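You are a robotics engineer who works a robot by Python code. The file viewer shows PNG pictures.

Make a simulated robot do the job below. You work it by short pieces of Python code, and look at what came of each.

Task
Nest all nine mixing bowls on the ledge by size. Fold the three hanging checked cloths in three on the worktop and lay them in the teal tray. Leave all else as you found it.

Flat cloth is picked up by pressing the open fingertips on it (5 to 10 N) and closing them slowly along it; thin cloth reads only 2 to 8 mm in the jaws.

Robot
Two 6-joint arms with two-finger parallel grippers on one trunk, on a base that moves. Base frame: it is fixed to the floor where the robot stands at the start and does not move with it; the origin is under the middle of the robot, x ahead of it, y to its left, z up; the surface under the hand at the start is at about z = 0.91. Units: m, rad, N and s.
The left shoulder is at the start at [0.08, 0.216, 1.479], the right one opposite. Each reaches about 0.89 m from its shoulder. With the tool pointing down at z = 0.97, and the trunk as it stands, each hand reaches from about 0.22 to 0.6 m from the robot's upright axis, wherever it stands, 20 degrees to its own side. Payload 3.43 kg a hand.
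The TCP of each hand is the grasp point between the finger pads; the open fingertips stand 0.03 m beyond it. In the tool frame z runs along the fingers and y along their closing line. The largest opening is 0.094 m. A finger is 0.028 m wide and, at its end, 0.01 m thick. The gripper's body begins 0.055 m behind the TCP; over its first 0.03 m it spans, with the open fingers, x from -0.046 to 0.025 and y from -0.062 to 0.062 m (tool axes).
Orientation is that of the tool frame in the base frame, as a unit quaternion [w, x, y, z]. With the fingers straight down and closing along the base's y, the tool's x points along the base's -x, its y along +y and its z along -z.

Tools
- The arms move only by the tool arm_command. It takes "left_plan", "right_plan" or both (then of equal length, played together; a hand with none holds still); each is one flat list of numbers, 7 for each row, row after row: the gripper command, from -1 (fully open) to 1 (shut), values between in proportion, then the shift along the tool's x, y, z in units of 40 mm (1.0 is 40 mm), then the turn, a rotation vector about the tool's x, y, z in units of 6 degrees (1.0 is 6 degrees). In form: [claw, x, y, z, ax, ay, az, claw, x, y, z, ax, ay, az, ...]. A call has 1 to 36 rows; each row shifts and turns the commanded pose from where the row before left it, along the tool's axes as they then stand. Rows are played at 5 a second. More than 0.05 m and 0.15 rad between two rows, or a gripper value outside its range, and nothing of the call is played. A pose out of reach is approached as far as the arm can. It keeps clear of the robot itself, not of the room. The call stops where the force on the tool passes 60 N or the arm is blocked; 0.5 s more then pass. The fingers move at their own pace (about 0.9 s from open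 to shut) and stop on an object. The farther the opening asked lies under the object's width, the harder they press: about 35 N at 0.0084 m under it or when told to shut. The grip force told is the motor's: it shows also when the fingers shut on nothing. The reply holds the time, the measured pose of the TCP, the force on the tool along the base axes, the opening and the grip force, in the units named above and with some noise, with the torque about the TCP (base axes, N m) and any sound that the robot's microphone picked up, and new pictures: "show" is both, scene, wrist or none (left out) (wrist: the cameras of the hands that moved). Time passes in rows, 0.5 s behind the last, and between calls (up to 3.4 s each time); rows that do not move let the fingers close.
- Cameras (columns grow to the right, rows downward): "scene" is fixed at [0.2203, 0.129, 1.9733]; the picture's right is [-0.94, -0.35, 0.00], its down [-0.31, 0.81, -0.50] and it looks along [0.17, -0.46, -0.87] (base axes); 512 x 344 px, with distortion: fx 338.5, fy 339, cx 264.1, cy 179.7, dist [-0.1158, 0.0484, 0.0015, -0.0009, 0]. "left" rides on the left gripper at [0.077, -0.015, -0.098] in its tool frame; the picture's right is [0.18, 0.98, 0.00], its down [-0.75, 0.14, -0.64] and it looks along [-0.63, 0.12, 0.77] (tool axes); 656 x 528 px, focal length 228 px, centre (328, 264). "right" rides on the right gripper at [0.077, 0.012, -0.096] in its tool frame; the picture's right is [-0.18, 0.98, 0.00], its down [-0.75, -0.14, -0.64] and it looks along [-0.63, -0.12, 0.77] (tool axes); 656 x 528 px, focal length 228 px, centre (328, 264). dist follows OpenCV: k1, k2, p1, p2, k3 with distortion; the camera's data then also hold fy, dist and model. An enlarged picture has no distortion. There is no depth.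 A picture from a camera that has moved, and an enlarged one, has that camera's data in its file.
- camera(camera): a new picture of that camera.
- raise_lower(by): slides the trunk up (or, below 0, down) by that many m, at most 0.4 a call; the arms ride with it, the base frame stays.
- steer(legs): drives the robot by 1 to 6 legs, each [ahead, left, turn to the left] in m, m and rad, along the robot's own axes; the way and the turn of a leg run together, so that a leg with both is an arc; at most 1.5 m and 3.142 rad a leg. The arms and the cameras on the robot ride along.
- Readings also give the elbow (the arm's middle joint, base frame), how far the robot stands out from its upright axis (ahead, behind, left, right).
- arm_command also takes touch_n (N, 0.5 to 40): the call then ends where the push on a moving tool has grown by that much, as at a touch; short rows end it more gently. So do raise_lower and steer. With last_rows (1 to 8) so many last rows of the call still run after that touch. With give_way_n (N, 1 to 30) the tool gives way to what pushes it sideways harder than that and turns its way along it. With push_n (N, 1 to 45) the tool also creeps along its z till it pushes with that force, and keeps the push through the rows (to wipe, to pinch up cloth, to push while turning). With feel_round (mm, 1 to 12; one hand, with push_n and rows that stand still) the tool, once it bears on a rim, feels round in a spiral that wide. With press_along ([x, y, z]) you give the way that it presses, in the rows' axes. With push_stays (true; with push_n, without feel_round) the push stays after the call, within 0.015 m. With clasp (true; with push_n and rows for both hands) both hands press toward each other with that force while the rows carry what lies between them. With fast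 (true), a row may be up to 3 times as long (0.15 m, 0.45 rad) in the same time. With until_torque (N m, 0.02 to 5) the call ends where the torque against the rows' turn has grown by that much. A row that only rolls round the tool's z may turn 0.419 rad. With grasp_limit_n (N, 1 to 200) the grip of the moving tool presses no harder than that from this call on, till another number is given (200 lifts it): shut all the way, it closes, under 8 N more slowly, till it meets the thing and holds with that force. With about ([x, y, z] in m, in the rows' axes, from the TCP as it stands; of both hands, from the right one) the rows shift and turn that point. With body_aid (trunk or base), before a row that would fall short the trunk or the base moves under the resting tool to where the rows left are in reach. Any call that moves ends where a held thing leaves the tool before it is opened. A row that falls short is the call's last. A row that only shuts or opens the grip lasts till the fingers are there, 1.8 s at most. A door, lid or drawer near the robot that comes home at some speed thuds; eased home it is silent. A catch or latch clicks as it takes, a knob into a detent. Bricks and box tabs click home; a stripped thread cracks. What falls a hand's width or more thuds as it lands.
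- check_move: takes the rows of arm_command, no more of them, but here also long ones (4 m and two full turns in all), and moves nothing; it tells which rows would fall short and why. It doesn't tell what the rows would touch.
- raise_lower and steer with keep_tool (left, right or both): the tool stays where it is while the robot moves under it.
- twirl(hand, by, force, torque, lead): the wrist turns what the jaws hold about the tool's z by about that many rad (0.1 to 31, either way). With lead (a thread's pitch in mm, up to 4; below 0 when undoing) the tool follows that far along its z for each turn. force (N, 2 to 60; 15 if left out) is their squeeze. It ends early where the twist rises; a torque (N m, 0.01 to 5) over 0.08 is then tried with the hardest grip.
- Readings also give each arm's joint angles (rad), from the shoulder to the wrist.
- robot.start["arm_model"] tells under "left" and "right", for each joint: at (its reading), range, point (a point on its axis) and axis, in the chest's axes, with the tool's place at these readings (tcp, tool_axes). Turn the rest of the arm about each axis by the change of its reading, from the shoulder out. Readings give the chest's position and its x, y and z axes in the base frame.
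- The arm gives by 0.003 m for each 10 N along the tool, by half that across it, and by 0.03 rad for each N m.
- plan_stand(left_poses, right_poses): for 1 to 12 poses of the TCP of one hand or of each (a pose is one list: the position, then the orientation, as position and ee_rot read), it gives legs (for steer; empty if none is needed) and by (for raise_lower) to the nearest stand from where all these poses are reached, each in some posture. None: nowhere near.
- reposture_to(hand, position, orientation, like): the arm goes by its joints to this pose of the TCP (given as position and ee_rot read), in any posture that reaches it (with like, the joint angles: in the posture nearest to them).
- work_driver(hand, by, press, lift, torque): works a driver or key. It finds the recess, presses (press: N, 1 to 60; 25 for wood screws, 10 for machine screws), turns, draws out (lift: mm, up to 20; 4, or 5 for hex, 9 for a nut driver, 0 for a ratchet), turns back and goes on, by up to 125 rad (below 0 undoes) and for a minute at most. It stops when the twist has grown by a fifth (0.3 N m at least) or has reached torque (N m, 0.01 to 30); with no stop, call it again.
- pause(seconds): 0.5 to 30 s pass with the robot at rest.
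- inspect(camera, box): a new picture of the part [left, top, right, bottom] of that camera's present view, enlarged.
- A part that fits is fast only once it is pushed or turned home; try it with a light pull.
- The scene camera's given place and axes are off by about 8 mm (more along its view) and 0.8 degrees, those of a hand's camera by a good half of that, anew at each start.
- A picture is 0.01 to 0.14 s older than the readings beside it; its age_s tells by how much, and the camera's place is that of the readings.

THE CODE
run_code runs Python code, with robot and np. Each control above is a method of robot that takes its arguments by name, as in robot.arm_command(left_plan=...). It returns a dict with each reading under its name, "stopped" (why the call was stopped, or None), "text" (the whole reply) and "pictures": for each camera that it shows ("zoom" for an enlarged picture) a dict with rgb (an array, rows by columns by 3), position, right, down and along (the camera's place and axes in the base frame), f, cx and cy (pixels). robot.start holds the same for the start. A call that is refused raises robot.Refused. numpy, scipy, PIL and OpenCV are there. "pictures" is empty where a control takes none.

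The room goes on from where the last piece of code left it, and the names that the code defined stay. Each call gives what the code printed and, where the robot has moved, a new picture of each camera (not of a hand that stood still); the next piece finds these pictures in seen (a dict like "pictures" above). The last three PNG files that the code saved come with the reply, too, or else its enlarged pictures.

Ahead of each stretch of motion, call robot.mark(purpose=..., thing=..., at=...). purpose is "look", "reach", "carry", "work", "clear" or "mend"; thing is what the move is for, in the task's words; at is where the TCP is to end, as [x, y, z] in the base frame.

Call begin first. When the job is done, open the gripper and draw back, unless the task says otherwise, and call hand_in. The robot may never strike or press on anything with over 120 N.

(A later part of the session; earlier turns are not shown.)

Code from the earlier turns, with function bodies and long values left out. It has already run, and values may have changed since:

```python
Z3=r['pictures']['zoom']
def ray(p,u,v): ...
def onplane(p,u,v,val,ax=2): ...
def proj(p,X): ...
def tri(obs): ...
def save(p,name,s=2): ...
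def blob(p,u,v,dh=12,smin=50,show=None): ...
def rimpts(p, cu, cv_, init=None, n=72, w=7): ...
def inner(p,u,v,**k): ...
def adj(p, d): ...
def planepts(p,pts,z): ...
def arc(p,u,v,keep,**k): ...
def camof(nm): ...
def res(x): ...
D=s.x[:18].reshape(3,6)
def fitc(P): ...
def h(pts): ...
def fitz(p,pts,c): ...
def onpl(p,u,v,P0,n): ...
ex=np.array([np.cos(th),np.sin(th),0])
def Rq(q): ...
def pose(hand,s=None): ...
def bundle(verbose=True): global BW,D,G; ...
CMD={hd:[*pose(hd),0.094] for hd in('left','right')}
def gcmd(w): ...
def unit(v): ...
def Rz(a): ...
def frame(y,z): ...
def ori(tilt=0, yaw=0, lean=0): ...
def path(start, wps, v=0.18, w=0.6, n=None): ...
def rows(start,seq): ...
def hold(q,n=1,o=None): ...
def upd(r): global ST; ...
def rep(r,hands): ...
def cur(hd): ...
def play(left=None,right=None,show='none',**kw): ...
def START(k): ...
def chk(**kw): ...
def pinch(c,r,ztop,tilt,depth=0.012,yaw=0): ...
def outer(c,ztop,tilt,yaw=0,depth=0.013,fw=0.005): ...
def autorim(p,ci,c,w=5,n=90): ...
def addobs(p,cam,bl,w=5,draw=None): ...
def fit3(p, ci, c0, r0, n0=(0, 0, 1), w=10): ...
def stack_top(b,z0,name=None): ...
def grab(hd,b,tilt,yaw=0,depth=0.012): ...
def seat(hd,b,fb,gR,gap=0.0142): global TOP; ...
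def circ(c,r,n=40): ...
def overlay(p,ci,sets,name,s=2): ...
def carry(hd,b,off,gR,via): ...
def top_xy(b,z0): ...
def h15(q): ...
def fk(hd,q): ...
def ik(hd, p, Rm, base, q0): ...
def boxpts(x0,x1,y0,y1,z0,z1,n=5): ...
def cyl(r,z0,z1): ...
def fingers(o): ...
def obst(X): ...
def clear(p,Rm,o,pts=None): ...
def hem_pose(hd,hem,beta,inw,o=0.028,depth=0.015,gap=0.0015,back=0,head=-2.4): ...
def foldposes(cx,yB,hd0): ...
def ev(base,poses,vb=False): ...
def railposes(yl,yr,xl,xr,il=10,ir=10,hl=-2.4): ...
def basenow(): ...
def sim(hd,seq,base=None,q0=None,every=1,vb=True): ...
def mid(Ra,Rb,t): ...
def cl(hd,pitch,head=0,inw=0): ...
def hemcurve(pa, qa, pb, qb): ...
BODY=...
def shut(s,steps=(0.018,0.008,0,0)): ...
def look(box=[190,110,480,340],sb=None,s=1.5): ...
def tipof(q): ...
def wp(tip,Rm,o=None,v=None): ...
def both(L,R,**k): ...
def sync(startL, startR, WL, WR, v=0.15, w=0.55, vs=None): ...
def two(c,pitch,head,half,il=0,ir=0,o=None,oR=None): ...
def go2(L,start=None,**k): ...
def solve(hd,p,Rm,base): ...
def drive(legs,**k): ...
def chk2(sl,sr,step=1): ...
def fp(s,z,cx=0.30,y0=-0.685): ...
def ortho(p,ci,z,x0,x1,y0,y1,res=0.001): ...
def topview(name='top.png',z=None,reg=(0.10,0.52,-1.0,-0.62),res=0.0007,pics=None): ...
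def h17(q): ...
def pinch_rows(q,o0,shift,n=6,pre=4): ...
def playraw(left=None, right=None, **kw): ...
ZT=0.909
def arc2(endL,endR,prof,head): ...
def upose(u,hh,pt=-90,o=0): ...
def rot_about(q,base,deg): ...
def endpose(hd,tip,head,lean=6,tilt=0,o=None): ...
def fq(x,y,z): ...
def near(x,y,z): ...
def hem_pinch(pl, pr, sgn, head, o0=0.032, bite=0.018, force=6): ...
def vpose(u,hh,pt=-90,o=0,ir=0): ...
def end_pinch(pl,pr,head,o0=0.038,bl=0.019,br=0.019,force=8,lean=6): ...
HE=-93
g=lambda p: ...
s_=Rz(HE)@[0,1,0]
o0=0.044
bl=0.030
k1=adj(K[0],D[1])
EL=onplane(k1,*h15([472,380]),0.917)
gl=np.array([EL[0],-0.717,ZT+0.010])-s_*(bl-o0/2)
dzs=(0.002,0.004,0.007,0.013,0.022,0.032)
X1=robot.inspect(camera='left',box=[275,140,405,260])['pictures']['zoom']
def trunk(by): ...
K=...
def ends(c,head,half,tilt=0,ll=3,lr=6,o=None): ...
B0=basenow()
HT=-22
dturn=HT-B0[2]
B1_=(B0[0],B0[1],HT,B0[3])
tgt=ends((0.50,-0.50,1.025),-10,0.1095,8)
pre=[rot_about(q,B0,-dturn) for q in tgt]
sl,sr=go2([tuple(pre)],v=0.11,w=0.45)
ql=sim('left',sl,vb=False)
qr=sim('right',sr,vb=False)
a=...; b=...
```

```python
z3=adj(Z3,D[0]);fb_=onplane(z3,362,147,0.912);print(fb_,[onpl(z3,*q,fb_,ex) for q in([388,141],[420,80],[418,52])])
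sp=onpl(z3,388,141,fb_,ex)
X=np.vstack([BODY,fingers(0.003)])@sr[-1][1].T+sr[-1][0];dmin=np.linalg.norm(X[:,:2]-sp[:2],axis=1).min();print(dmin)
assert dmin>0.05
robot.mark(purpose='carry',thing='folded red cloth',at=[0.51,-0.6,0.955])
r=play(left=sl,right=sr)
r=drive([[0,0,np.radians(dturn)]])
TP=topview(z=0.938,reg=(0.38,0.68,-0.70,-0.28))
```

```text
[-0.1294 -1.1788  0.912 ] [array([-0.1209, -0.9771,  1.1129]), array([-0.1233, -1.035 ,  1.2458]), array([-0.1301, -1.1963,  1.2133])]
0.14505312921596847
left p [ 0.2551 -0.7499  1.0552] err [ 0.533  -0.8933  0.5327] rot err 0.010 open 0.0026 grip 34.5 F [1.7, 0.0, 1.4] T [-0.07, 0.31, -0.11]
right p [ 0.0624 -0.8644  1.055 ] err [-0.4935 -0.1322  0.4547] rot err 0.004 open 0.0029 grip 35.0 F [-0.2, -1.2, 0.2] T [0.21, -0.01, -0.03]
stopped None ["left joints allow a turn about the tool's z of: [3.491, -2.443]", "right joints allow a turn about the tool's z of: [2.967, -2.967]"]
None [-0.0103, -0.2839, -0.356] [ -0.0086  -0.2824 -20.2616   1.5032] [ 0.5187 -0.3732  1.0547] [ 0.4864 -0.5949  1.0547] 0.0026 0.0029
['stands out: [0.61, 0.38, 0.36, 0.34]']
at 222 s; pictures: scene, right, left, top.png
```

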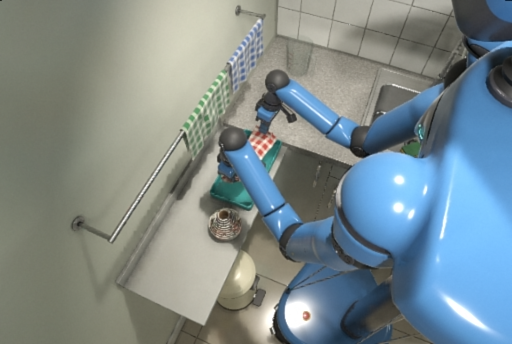

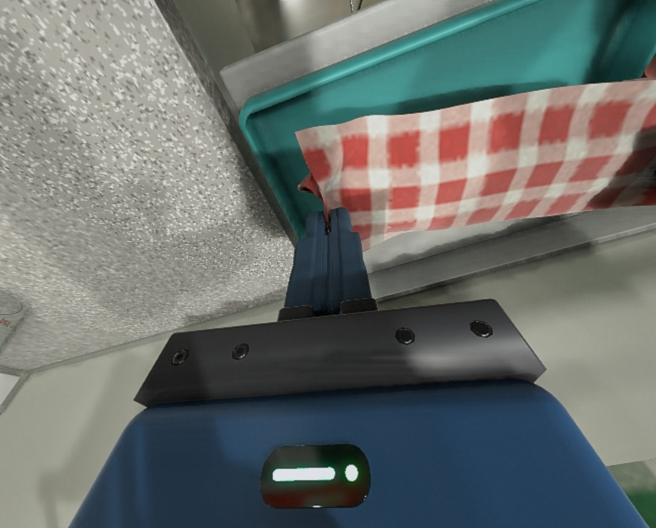

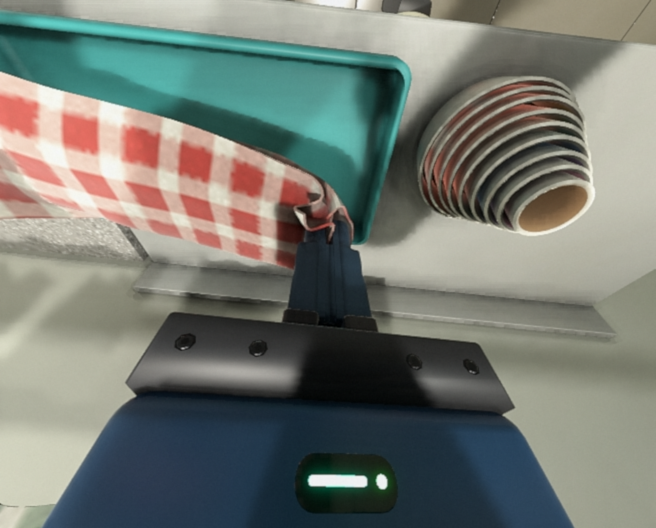

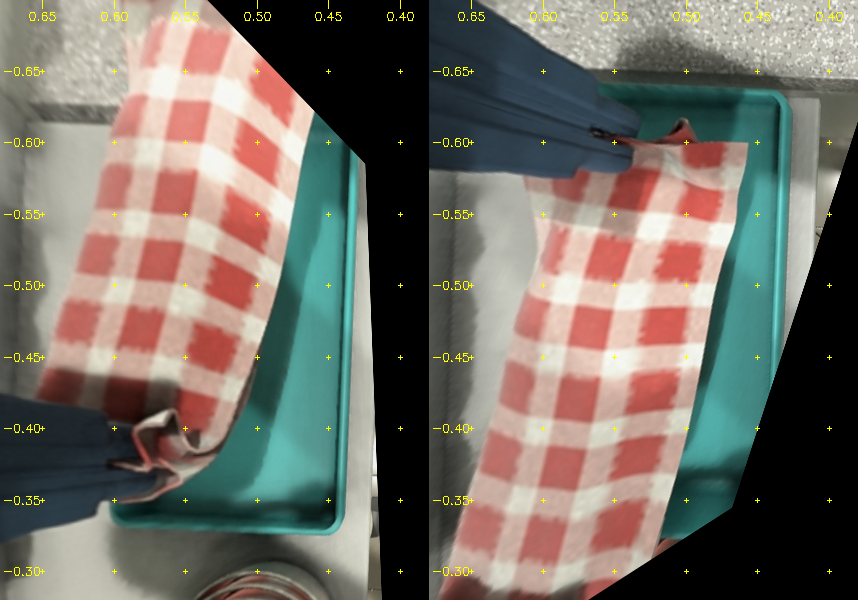

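```python
sl,sr=go2([ends((0.514,-0.493,0.985),-2.4,0.1095,3,2,2),ends((0.514,-0.493,0.929),-2.4,0.110,0,0,0)],v=0.06)
assert chk2(sl,sr)
robot.mark(purpose='carry',thing='folded red cloth',at=list(map(float,sr[-1][0])))
r=play(left=sl,right=sr)
K=[robot.inspect(camera='left',box=[60,90,440,350])['pictures']['zoom'],robot.inspect(camera='right',box=[230,70,610,330])['pictures']['zoom']];save(g(K[0]),'k1.png',1.5);save(g(K[1]),'k2.png',1.5)
```

```text
every row is in reach
left p [ 0.5179 -0.3838  0.9585] err [-0.7063 -0.7035 -0.5   ] rot err 0.003 open 0.0026 grip 34.4 F [-0.4, 1.1, 1.2] T [-0.21, -0.12, 0.06]
right p [ 0.5095 -0.6034  0.9587] err [ 0.1063 -0.4965 -0.3   ] rot err 0.003 open 0.0027 grip 34.7 F [1.4, -1.7, 1.1] T [0.26, 0.22, 0.02]
stopped None ["left joints allow a turn about the tool's z of: [3.491, -2.269]", "right joints allow a turn about the tool's z of: [3.142, -2.793]"]
at 225 s; pictures: scene, right, left, k1.png, k2.png
```

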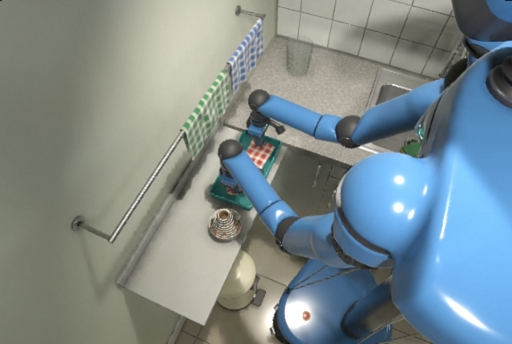

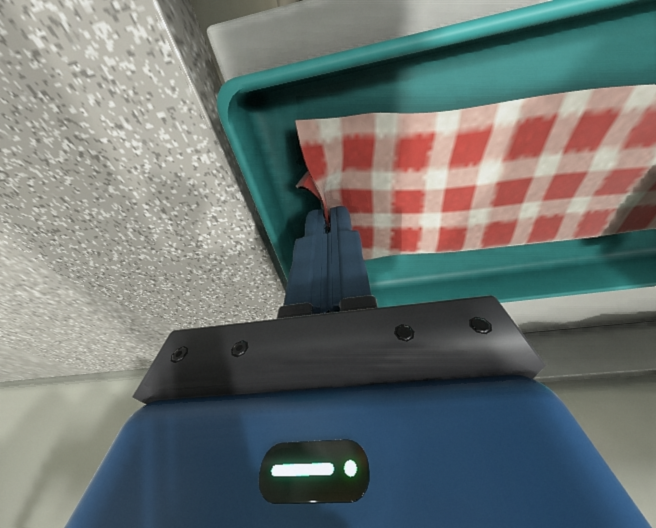

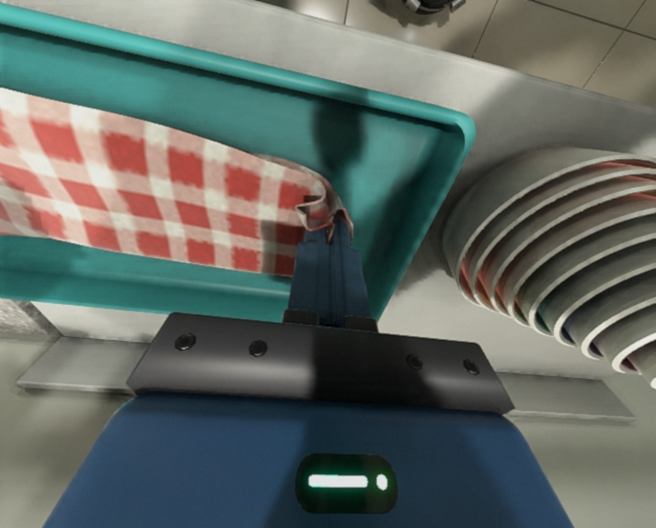

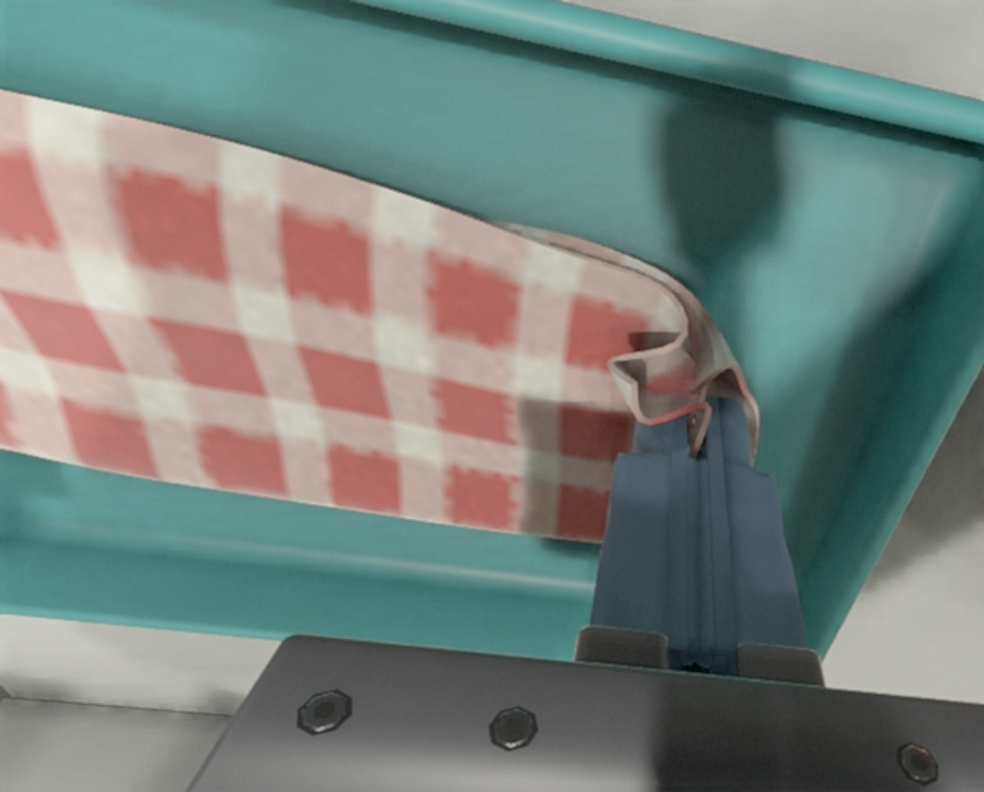

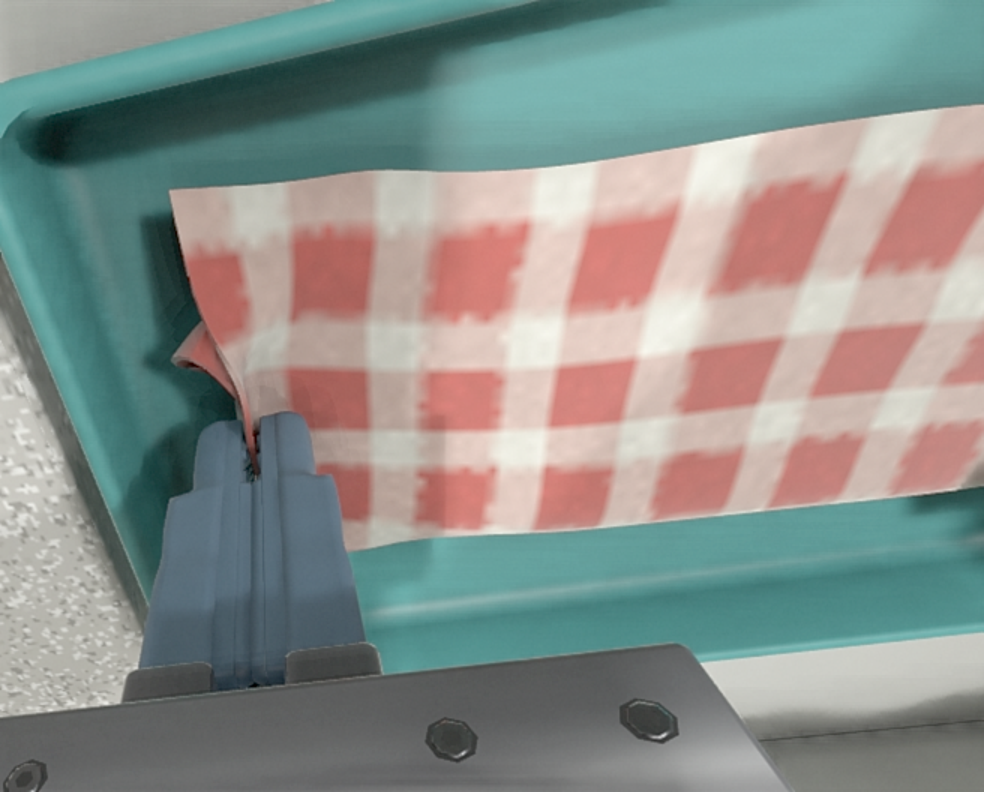

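```python
import inspect as _i
K=look(sb=[100,40,330,200])
```

```text
at 225 s; pictures: k1.png, k2.png, k3.png
```

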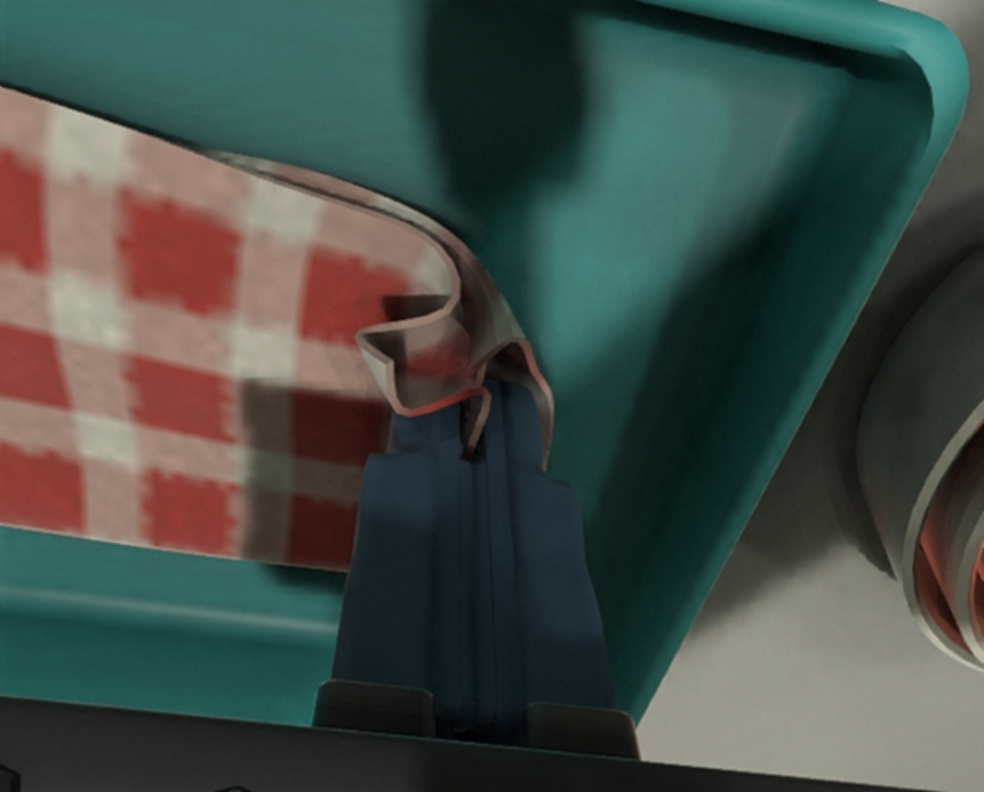

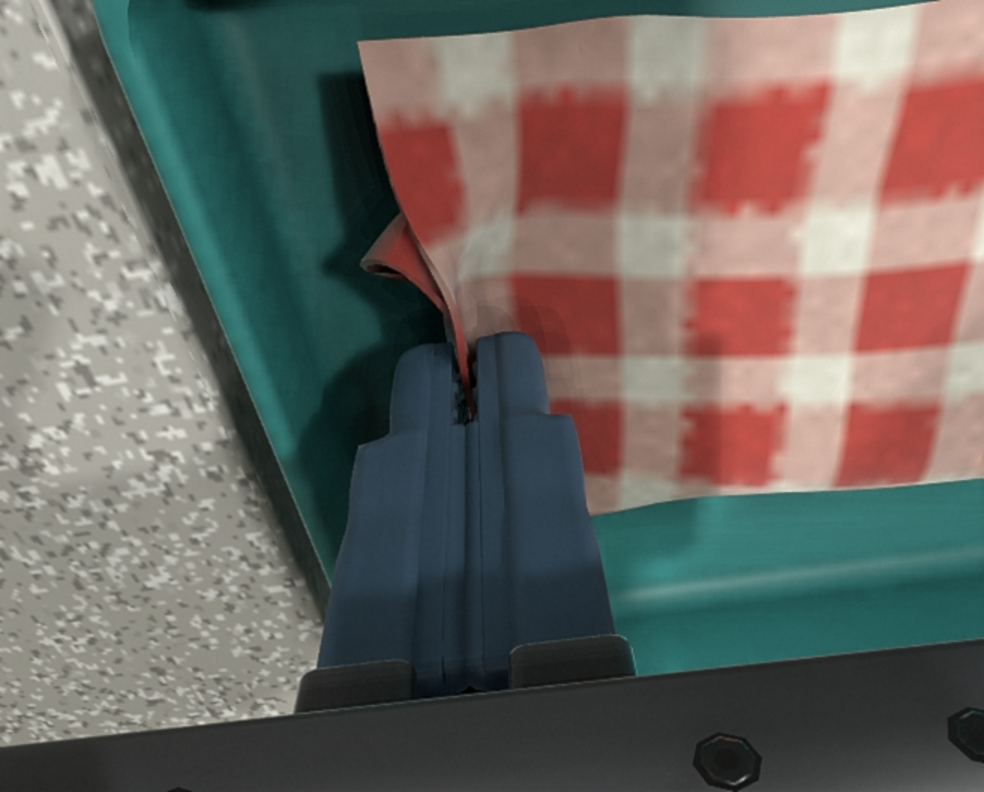

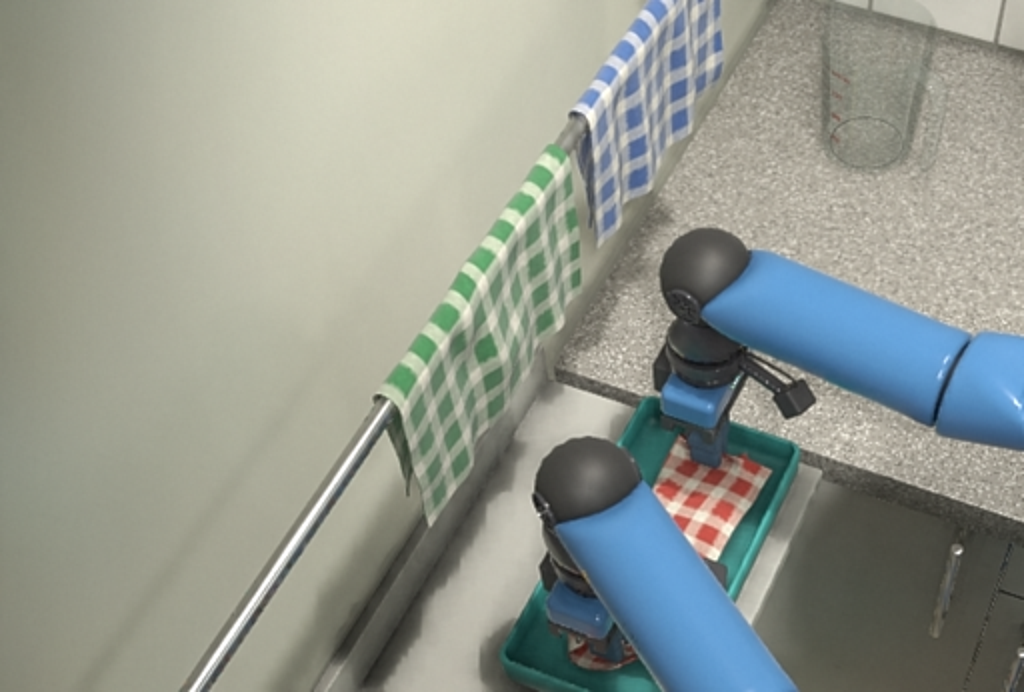

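```python
a,b=cur('left'),cur('right');s=Rz(-2.4)@[0,1,0];up=np.array([0,0,1.])
sl=[[a[0]+s*0.004,a[1],0.011],[a[0]+s*0.009,a[1],0.021],[a[0]+s*0.009,a[1],0.021],[a[0]+s*0.009,a[1],0.021],[a[0]+s*0.012+up*0.004,a[1],0.021],[a[0]+s*0.016+up*0.011,a[1],0.021],[a[0]+s*0.024+up*0.014,a[1],0.021],[a[0]+s*0.034+up*0.018,a[1],0.021],[a[0]+s*0.038+up*0.034,a[1],0.024],[a[0]+s*0.036+up*0.055,a[1],0.028],[a[0]+s*0.034+up*0.066,a[1],0.028]]
sr=[[b[0]+s*0.002,b[1],0.011],[b[0]+s*0.003,b[1],0.018],[b[0]+s*0.003,b[1],0.018],[b[0]+s*0.003,b[1],0.018],[b[0]+s*0.002+up*0.004,b[1],0.018],[b[0]+s*0.000+up*0.011,b[1],0.018],[b[0]-s*0.004+up*0.016,b[1],0.018],[b[0]-s*0.008+up*0.024,b[1],0.018],[b[0]-s*0.008+up*0.038,b[1],0.022],[b[0]-s*0.008+up*0.055,b[1],0.028],[b[0]-s*0.008+up*0.066,b[1],0.028]]
sim('left',sl,vb=False);sim('right',sr,vb=False)
assert chk2(sl,sr)
robot.mark(purpose='clear',thing='red checked cloth in the teal tray',at=[float(x) for x in sl[-1][0]])
r=play(left=sl,right=sr)
K=look(box=[150,90,520,380],sb=[200,140,310,220])
```

```text
left 11 rows; margin 0.12 step 0.06 err 0.000 {'stack': 0.025, 'ledge': 0.02, 'tray': 0.0} q end [-0.21  0.28  1.61 -0.   -1.89  0.52]
right 11 rows; margin 0.24 step 0.05 err 0.000 {'ledge': 0.021, 'tray': 0.0, 'top': 0.027, 'arm-rail': 0.05} q end [-0.17  0.51  1.26  0.   -1.76 -0.14]
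every row is in reach
left p [ 0.5196 -0.3501  1.0252] err [ 0.2762 -0.2702  0.7   ] rot err 0.003 open 0.0275 grip 0.0 F [0.9, 1.8, -1.2] T [-0.33, 0.06, 0.04]
right p [ 0.5083 -0.6112  1.0249] err [-0.865  0.193  0.2  ] rot err 0.004 open 0.0277 grip 0.0 F [2.5, -1.4, -0.9] T [0.09, 0.37, -0.03]
stopped None ["left joints allow a turn about the tool's z of: [3.491, -2.443]", "right joints allow a turn about the tool's z of: [3.142, -2.793]"]
at 228 s; pictures: scene, right, left, k1.png, k2.png, k3.png
```

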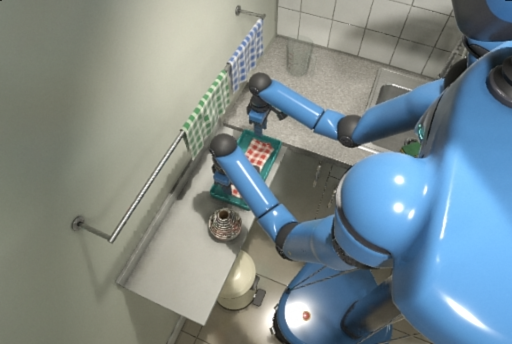

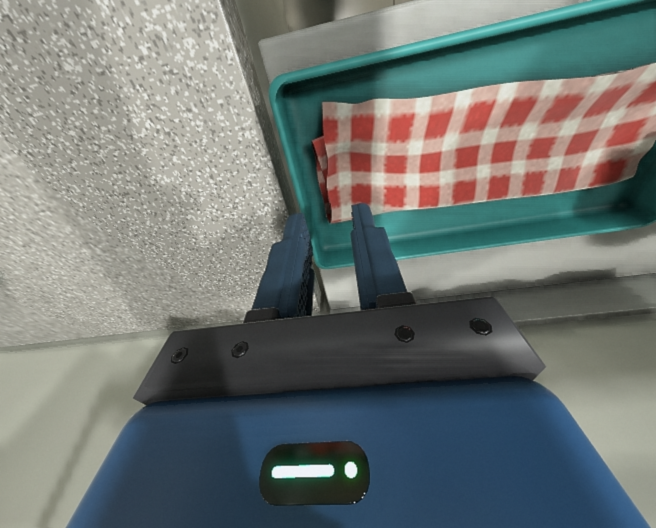

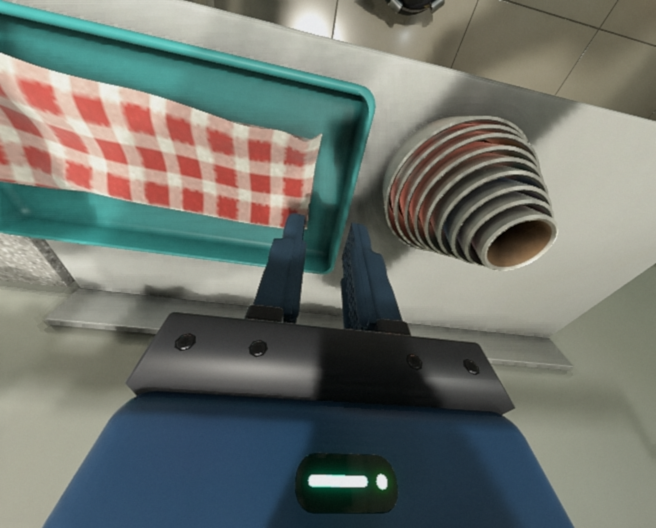

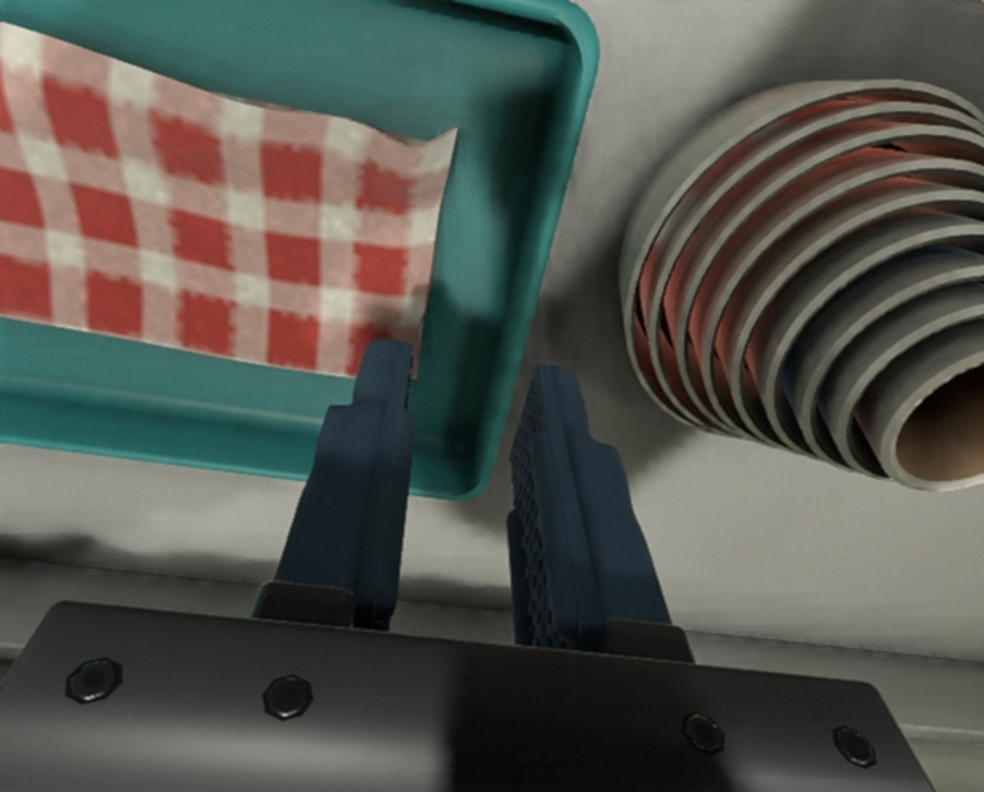

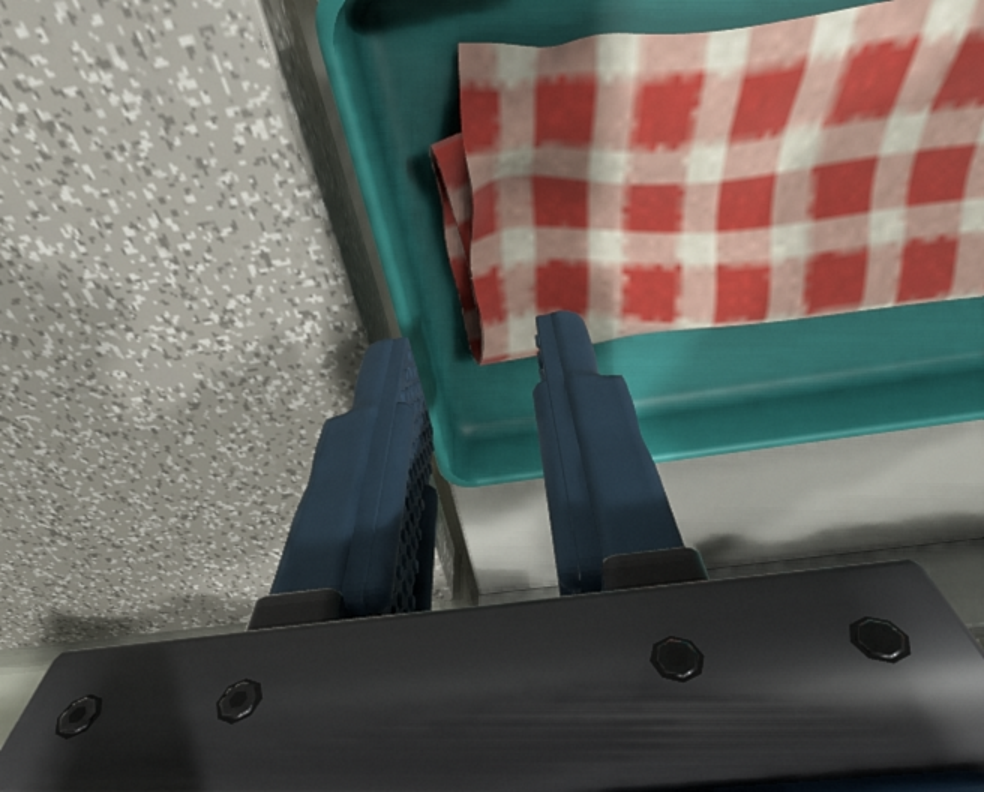

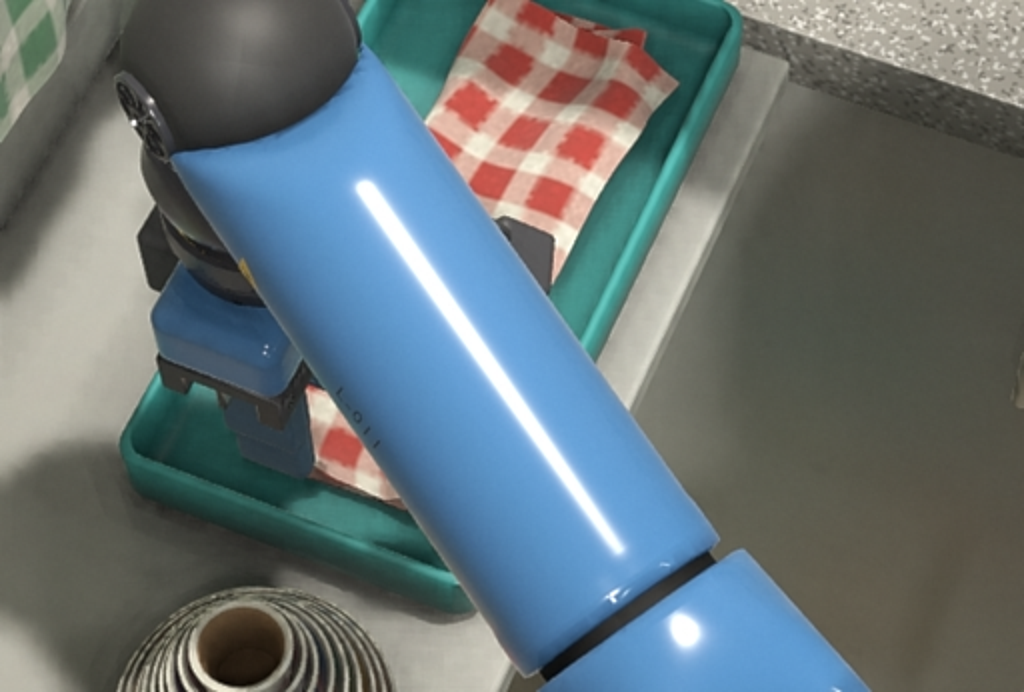

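```python
P=topview('k3.png',z=0.918,reg=(0.42,0.62,-0.66,-0.32),res=0.0005)
z1=robot.inspect(camera='right',box=[290,90,400,230])['pictures']['zoom'];save(g(z1),'k1.png',1.5)
z2=robot.inspect(camera='scene',box=[245,130,300,175])['pictures']['zoom'];save(g(z2),'k2.png',2)
```

```text
at 228 s; pictures: k3.png, k1.png, k2.png
```

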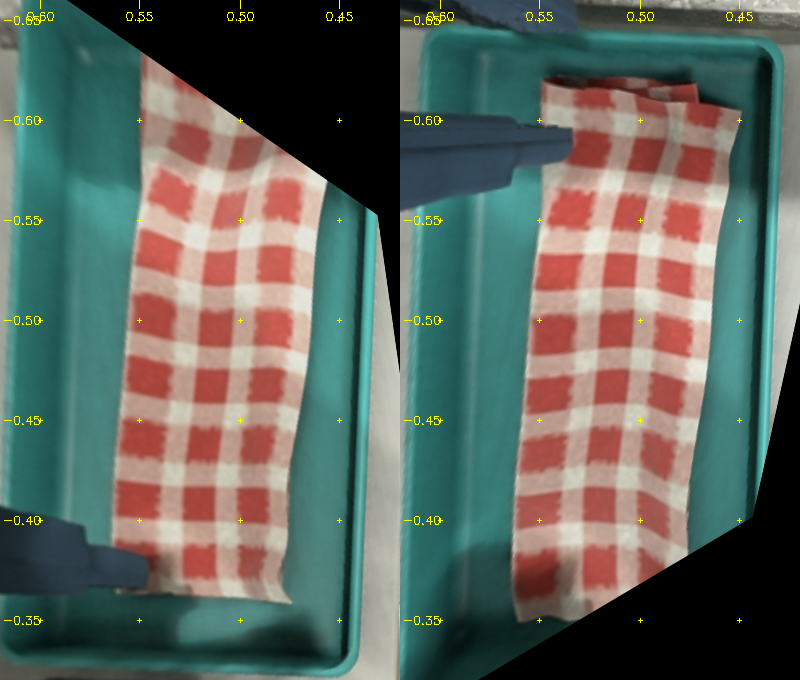

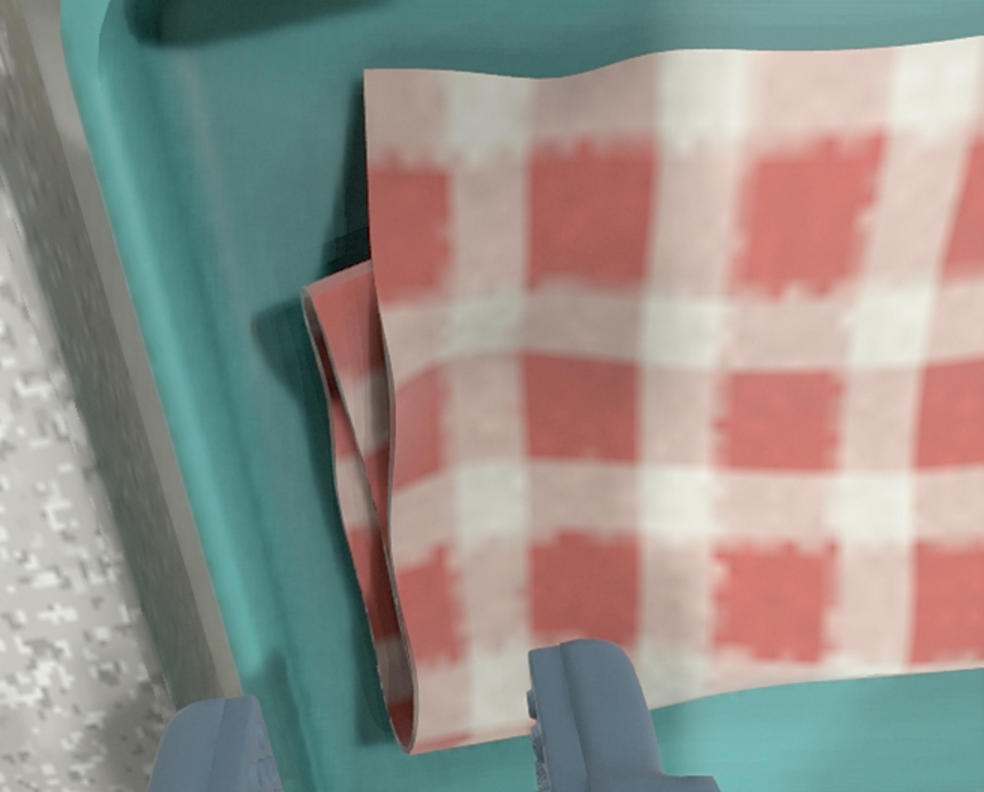

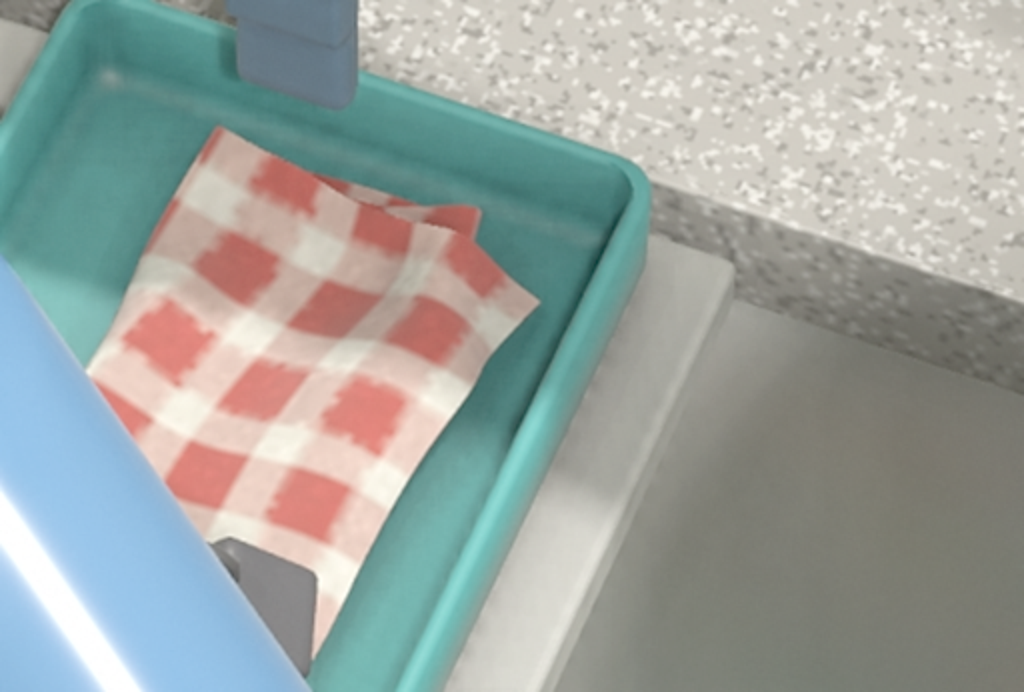

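```python
import linecache
ks=[k for k in linecache.cache if not k.startswith('/usr') and not k.endswith('.py')]
print(len(ks),ks[-3:],hem_pinch.__code__.co_filename)
SRC={k:''.join(linecache.cache[k][2]) for k in ks if len(linecache.cache[k])==4}
for i,k in enumerate(SRC):
    t=SRC[k]
    m=[l.strip()[:130] for l in t.split('\n') if 'robot.mark' in l and ('cloth' in l)]
    if m: print(k,m)
```

```text
101 ['code98', 'code99', 'code100'] code84
code39 ["robot.mark(purpose='reach',thing='red checked cloth',at=list(map(float,pr)))"]
code41 ["robot.mark(purpose='reach',thing='red checked cloth',at=list(map(float,pr)))"]
code42 ["robot.mark(purpose='carry',thing='red checked cloth',at=list(map(float,sr[-1][0])))"]
code46 ["robot.mark(purpose='carry',thing='red checked cloth',at=list(map(float,sr[-1][0])))"]
code48 ["robot.mark(purpose='carry',thing='red checked cloth',at=[0.19,-0.69,1.18])"]
code49 ["robot.mark(purpose='carry',thing='red checked cloth',at=list(map(float,sr[-1][0])))"]
code52 ["robot.mark(purpose='carry',thing='red checked cloth',at=list(map(float,sr[-1][0])))"]
code55 ["robot.mark(purpose='work',thing='red checked cloth',at=list(map(float,sr[-1][0])))"]
code56 ["robot.mark(purpose='work',thing='red checked cloth',at=list(map(float,sr[-1][0])))"]
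code57 ["robot.mark(purpose='work',thing='red checked cloth',at=list(map(float,sr[-1][0])))", "robot.mark(purpose='reach',thing='red checked cloth',at=list(map(float,sr[-1][0]-[0,0,0.04])))"]
code59 ["robot.mark(purpose='reach',thing='red checked cloth',at=list(map(float,sr[-1][0])))"]
code60 ["robot.mark(purpose='work',thing='red checked cloth',at=list(map(float,b[0]+[0,0,0.015])))"]
code61 ["robot.mark(purpose='mend',thing='red checked cloth',at=list(map(float,gr+[0,0,0.03])))"]
code63 ["robot.mark(purpose='mend',thing='red checked cloth',at=list(map(float,pose('right')[0])))"]
code64 ["robot.mark(purpose='mend',thing='red checked cloth',at=list(map(float,b[0]+[0,0,0.012])))"]
code65 ["robot.mark(purpose='mend',thing='red checked cloth',at=list(map(float,gl+[0,0,0.02])))"]
code66 ["robot.mark(purpose='mend',thing='red checked cloth',at=list(map(float,gl+[0,0,0.03])))"]
code68 ["robot.mark(purpose='work',thing='red checked cloth',at=list(map(float,sr[-1][0])))"]
code69 ["robot.mark(purpose='work',thing='red checked cloth',at=list(map(float,sr[-1][0])))"]
code70 ["robot.mark(purpose='mend',thing='red checked cloth',at=list(map(float,sr[-1][0])))"]
code71 ["robot.mark(purpose='work',thing='red checked cloth',at=list(map(float,sr[-1][0])))"]
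code72 ["robot.mark(purpose='clear',thing='red checked cloth',at=list(map(float,upose(0.02,0.04)[1][0])))", "robot.mark(purpose='reach',thing='folded red cloth',at=list(map(float,b[0]-[0,0,0.04])))"]
code73 ["robot.mark(purpose='reach',thing='folded red cloth',at=list(map(float,sr[-1][0])))", "robot.mark(purpose='carry',thing='folded red cloth',at=[0.52,-0.57,0.96])"]
code75 ["robot.mark(purpose='carry',thing='folded red cloth',at=[0.49,-0.57,0.955])"]
code79 ["robot.mark(purpose='mend',thing='red checked cloth',at=list(map(float,sr[-1][0])))"]
code80 ["robot.mark(purpose='mend',thing='red checked cloth',at=[0.23,-0.84,1.13])"]
code81 ["robot.mark(purpose='mend',thing='red checked cloth',at=list(map(float,sr[-1][0])))"]
code82 ["robot.mark(purpose='clear',thing='red checked cloth',at=list(map(float,sr[-1][0])))", "robot.mark(purpose='reach',thing='red checked cloth',at=list(map(float,sr[-1][0]-[0,0,0.04])))"]
code83 ["robot.mark(purpose='mend',thing='red checked cloth',at=list(map(float,sr[-1][0])))"]
code84 ["robot.mark(purpose='reach',thing='red checked cloth',at=[float(pr[0]),float(pr[1]),0.941])"]
code85 ["robot.mark(purpose='work',thing='red checked cloth',at=list(map(float,sr[-1][0])))"]
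code86 ["robot.mark(purpose='work',thing='red checked cloth',at=list(map(float,sr[-1][0])))", "robot.mark(purpose='reach',thing='folded red cloth',at=list(map(float,sr[-1][0]-[0,0,0.04])))"]
code87 ["robot.mark(purpose='reach',thing='folded red cloth',at=[float(pr[0]),float(pr[1]),0.942])"]
code89 ["robot.mark(purpose='mend',thing='folded red cloth',at=list(map(float,gl+[0,0,0.02])))"]
code90 ["robot.mark(purpose='mend',thing='folded red cloth',at=list(map(float,gl+[0,0,0.023])))"]
code91 ["robot.mark(purpose='carry',thing='folded red cloth',at=[0.51,-0.6,0.95])"]
code93 ["robot.mark(purpose='carry',thing='folded red cloth',at=[0.51,-0.6,0.955])"]
code94 ["robot.mark(purpose='carry',thing='folded red cloth',at=list(map(float,sr[-1][0])))"]
code98 ["robot.mark(purpose='clear',thing='red checked cloth in the teal tray',at=[float(x) for x in sl[-1][0]])"]
code100 ["m=[l.strip()[:130] for l in t.split('\\n') if 'robot.mark' in l and ('cloth' in l)]"]
at 228 s; pictures: none, as the robot has not moved
```

```python
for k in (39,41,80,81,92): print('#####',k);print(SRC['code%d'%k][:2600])
Z=robot.inspect(camera='scene',box=[165,50,255,175])['pictures']['zoom'];save(g(Z),'k3.png',2)
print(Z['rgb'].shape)
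```

```text
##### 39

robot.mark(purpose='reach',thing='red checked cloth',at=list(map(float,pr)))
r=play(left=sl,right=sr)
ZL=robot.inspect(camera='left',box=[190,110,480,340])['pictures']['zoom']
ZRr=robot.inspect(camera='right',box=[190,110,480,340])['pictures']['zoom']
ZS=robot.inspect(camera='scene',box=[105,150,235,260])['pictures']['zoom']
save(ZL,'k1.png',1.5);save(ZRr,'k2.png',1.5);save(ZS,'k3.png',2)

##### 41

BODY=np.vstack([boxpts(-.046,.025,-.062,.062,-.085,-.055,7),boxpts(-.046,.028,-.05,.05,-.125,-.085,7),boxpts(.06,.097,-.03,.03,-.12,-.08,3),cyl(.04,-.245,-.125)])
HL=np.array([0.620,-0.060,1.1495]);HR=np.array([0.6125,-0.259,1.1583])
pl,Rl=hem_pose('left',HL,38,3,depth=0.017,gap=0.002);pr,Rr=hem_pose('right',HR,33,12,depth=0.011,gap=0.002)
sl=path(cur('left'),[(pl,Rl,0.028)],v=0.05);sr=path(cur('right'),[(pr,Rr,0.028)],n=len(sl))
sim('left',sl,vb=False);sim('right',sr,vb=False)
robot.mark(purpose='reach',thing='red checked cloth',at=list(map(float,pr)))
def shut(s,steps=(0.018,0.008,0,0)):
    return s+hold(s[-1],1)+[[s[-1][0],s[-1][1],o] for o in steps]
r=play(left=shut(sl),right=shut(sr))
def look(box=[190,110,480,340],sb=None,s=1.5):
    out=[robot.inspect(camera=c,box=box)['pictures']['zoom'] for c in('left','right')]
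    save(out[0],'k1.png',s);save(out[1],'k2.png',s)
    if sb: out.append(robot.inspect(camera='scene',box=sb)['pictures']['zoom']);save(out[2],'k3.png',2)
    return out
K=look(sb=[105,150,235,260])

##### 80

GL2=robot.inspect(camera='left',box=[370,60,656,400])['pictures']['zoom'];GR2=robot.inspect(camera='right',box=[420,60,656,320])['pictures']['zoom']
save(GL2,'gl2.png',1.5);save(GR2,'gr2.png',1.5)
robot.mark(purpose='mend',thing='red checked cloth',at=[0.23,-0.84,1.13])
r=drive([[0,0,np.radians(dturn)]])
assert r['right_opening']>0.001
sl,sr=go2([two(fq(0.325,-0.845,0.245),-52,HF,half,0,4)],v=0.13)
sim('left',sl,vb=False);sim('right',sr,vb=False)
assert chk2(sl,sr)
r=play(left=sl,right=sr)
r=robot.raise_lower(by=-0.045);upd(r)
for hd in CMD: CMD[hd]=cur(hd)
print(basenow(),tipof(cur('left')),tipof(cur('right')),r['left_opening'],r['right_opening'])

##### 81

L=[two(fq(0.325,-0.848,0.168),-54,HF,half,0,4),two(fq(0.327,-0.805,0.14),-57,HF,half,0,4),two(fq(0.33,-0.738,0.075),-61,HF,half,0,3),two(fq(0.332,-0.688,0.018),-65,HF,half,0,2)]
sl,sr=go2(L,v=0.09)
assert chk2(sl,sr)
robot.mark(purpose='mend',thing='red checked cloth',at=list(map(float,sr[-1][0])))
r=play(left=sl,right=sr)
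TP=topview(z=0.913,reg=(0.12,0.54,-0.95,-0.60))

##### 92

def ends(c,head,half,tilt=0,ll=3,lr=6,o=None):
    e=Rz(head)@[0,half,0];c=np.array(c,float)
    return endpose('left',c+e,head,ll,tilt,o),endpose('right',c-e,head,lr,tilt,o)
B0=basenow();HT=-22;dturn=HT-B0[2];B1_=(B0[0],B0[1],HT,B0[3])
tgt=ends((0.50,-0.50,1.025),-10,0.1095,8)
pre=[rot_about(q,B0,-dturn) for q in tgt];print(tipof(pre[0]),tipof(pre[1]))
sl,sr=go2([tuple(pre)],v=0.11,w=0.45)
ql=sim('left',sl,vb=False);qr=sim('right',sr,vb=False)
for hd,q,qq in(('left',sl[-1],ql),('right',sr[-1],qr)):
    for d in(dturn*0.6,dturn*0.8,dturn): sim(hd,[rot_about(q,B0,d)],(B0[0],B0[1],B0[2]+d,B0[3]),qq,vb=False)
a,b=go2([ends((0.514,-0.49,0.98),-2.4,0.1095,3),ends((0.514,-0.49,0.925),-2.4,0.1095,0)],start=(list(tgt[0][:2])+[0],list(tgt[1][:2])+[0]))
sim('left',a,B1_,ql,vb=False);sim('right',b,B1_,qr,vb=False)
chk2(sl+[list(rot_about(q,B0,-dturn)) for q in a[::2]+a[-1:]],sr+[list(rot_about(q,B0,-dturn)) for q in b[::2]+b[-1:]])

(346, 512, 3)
at 228 s; pictures: k3.png
```

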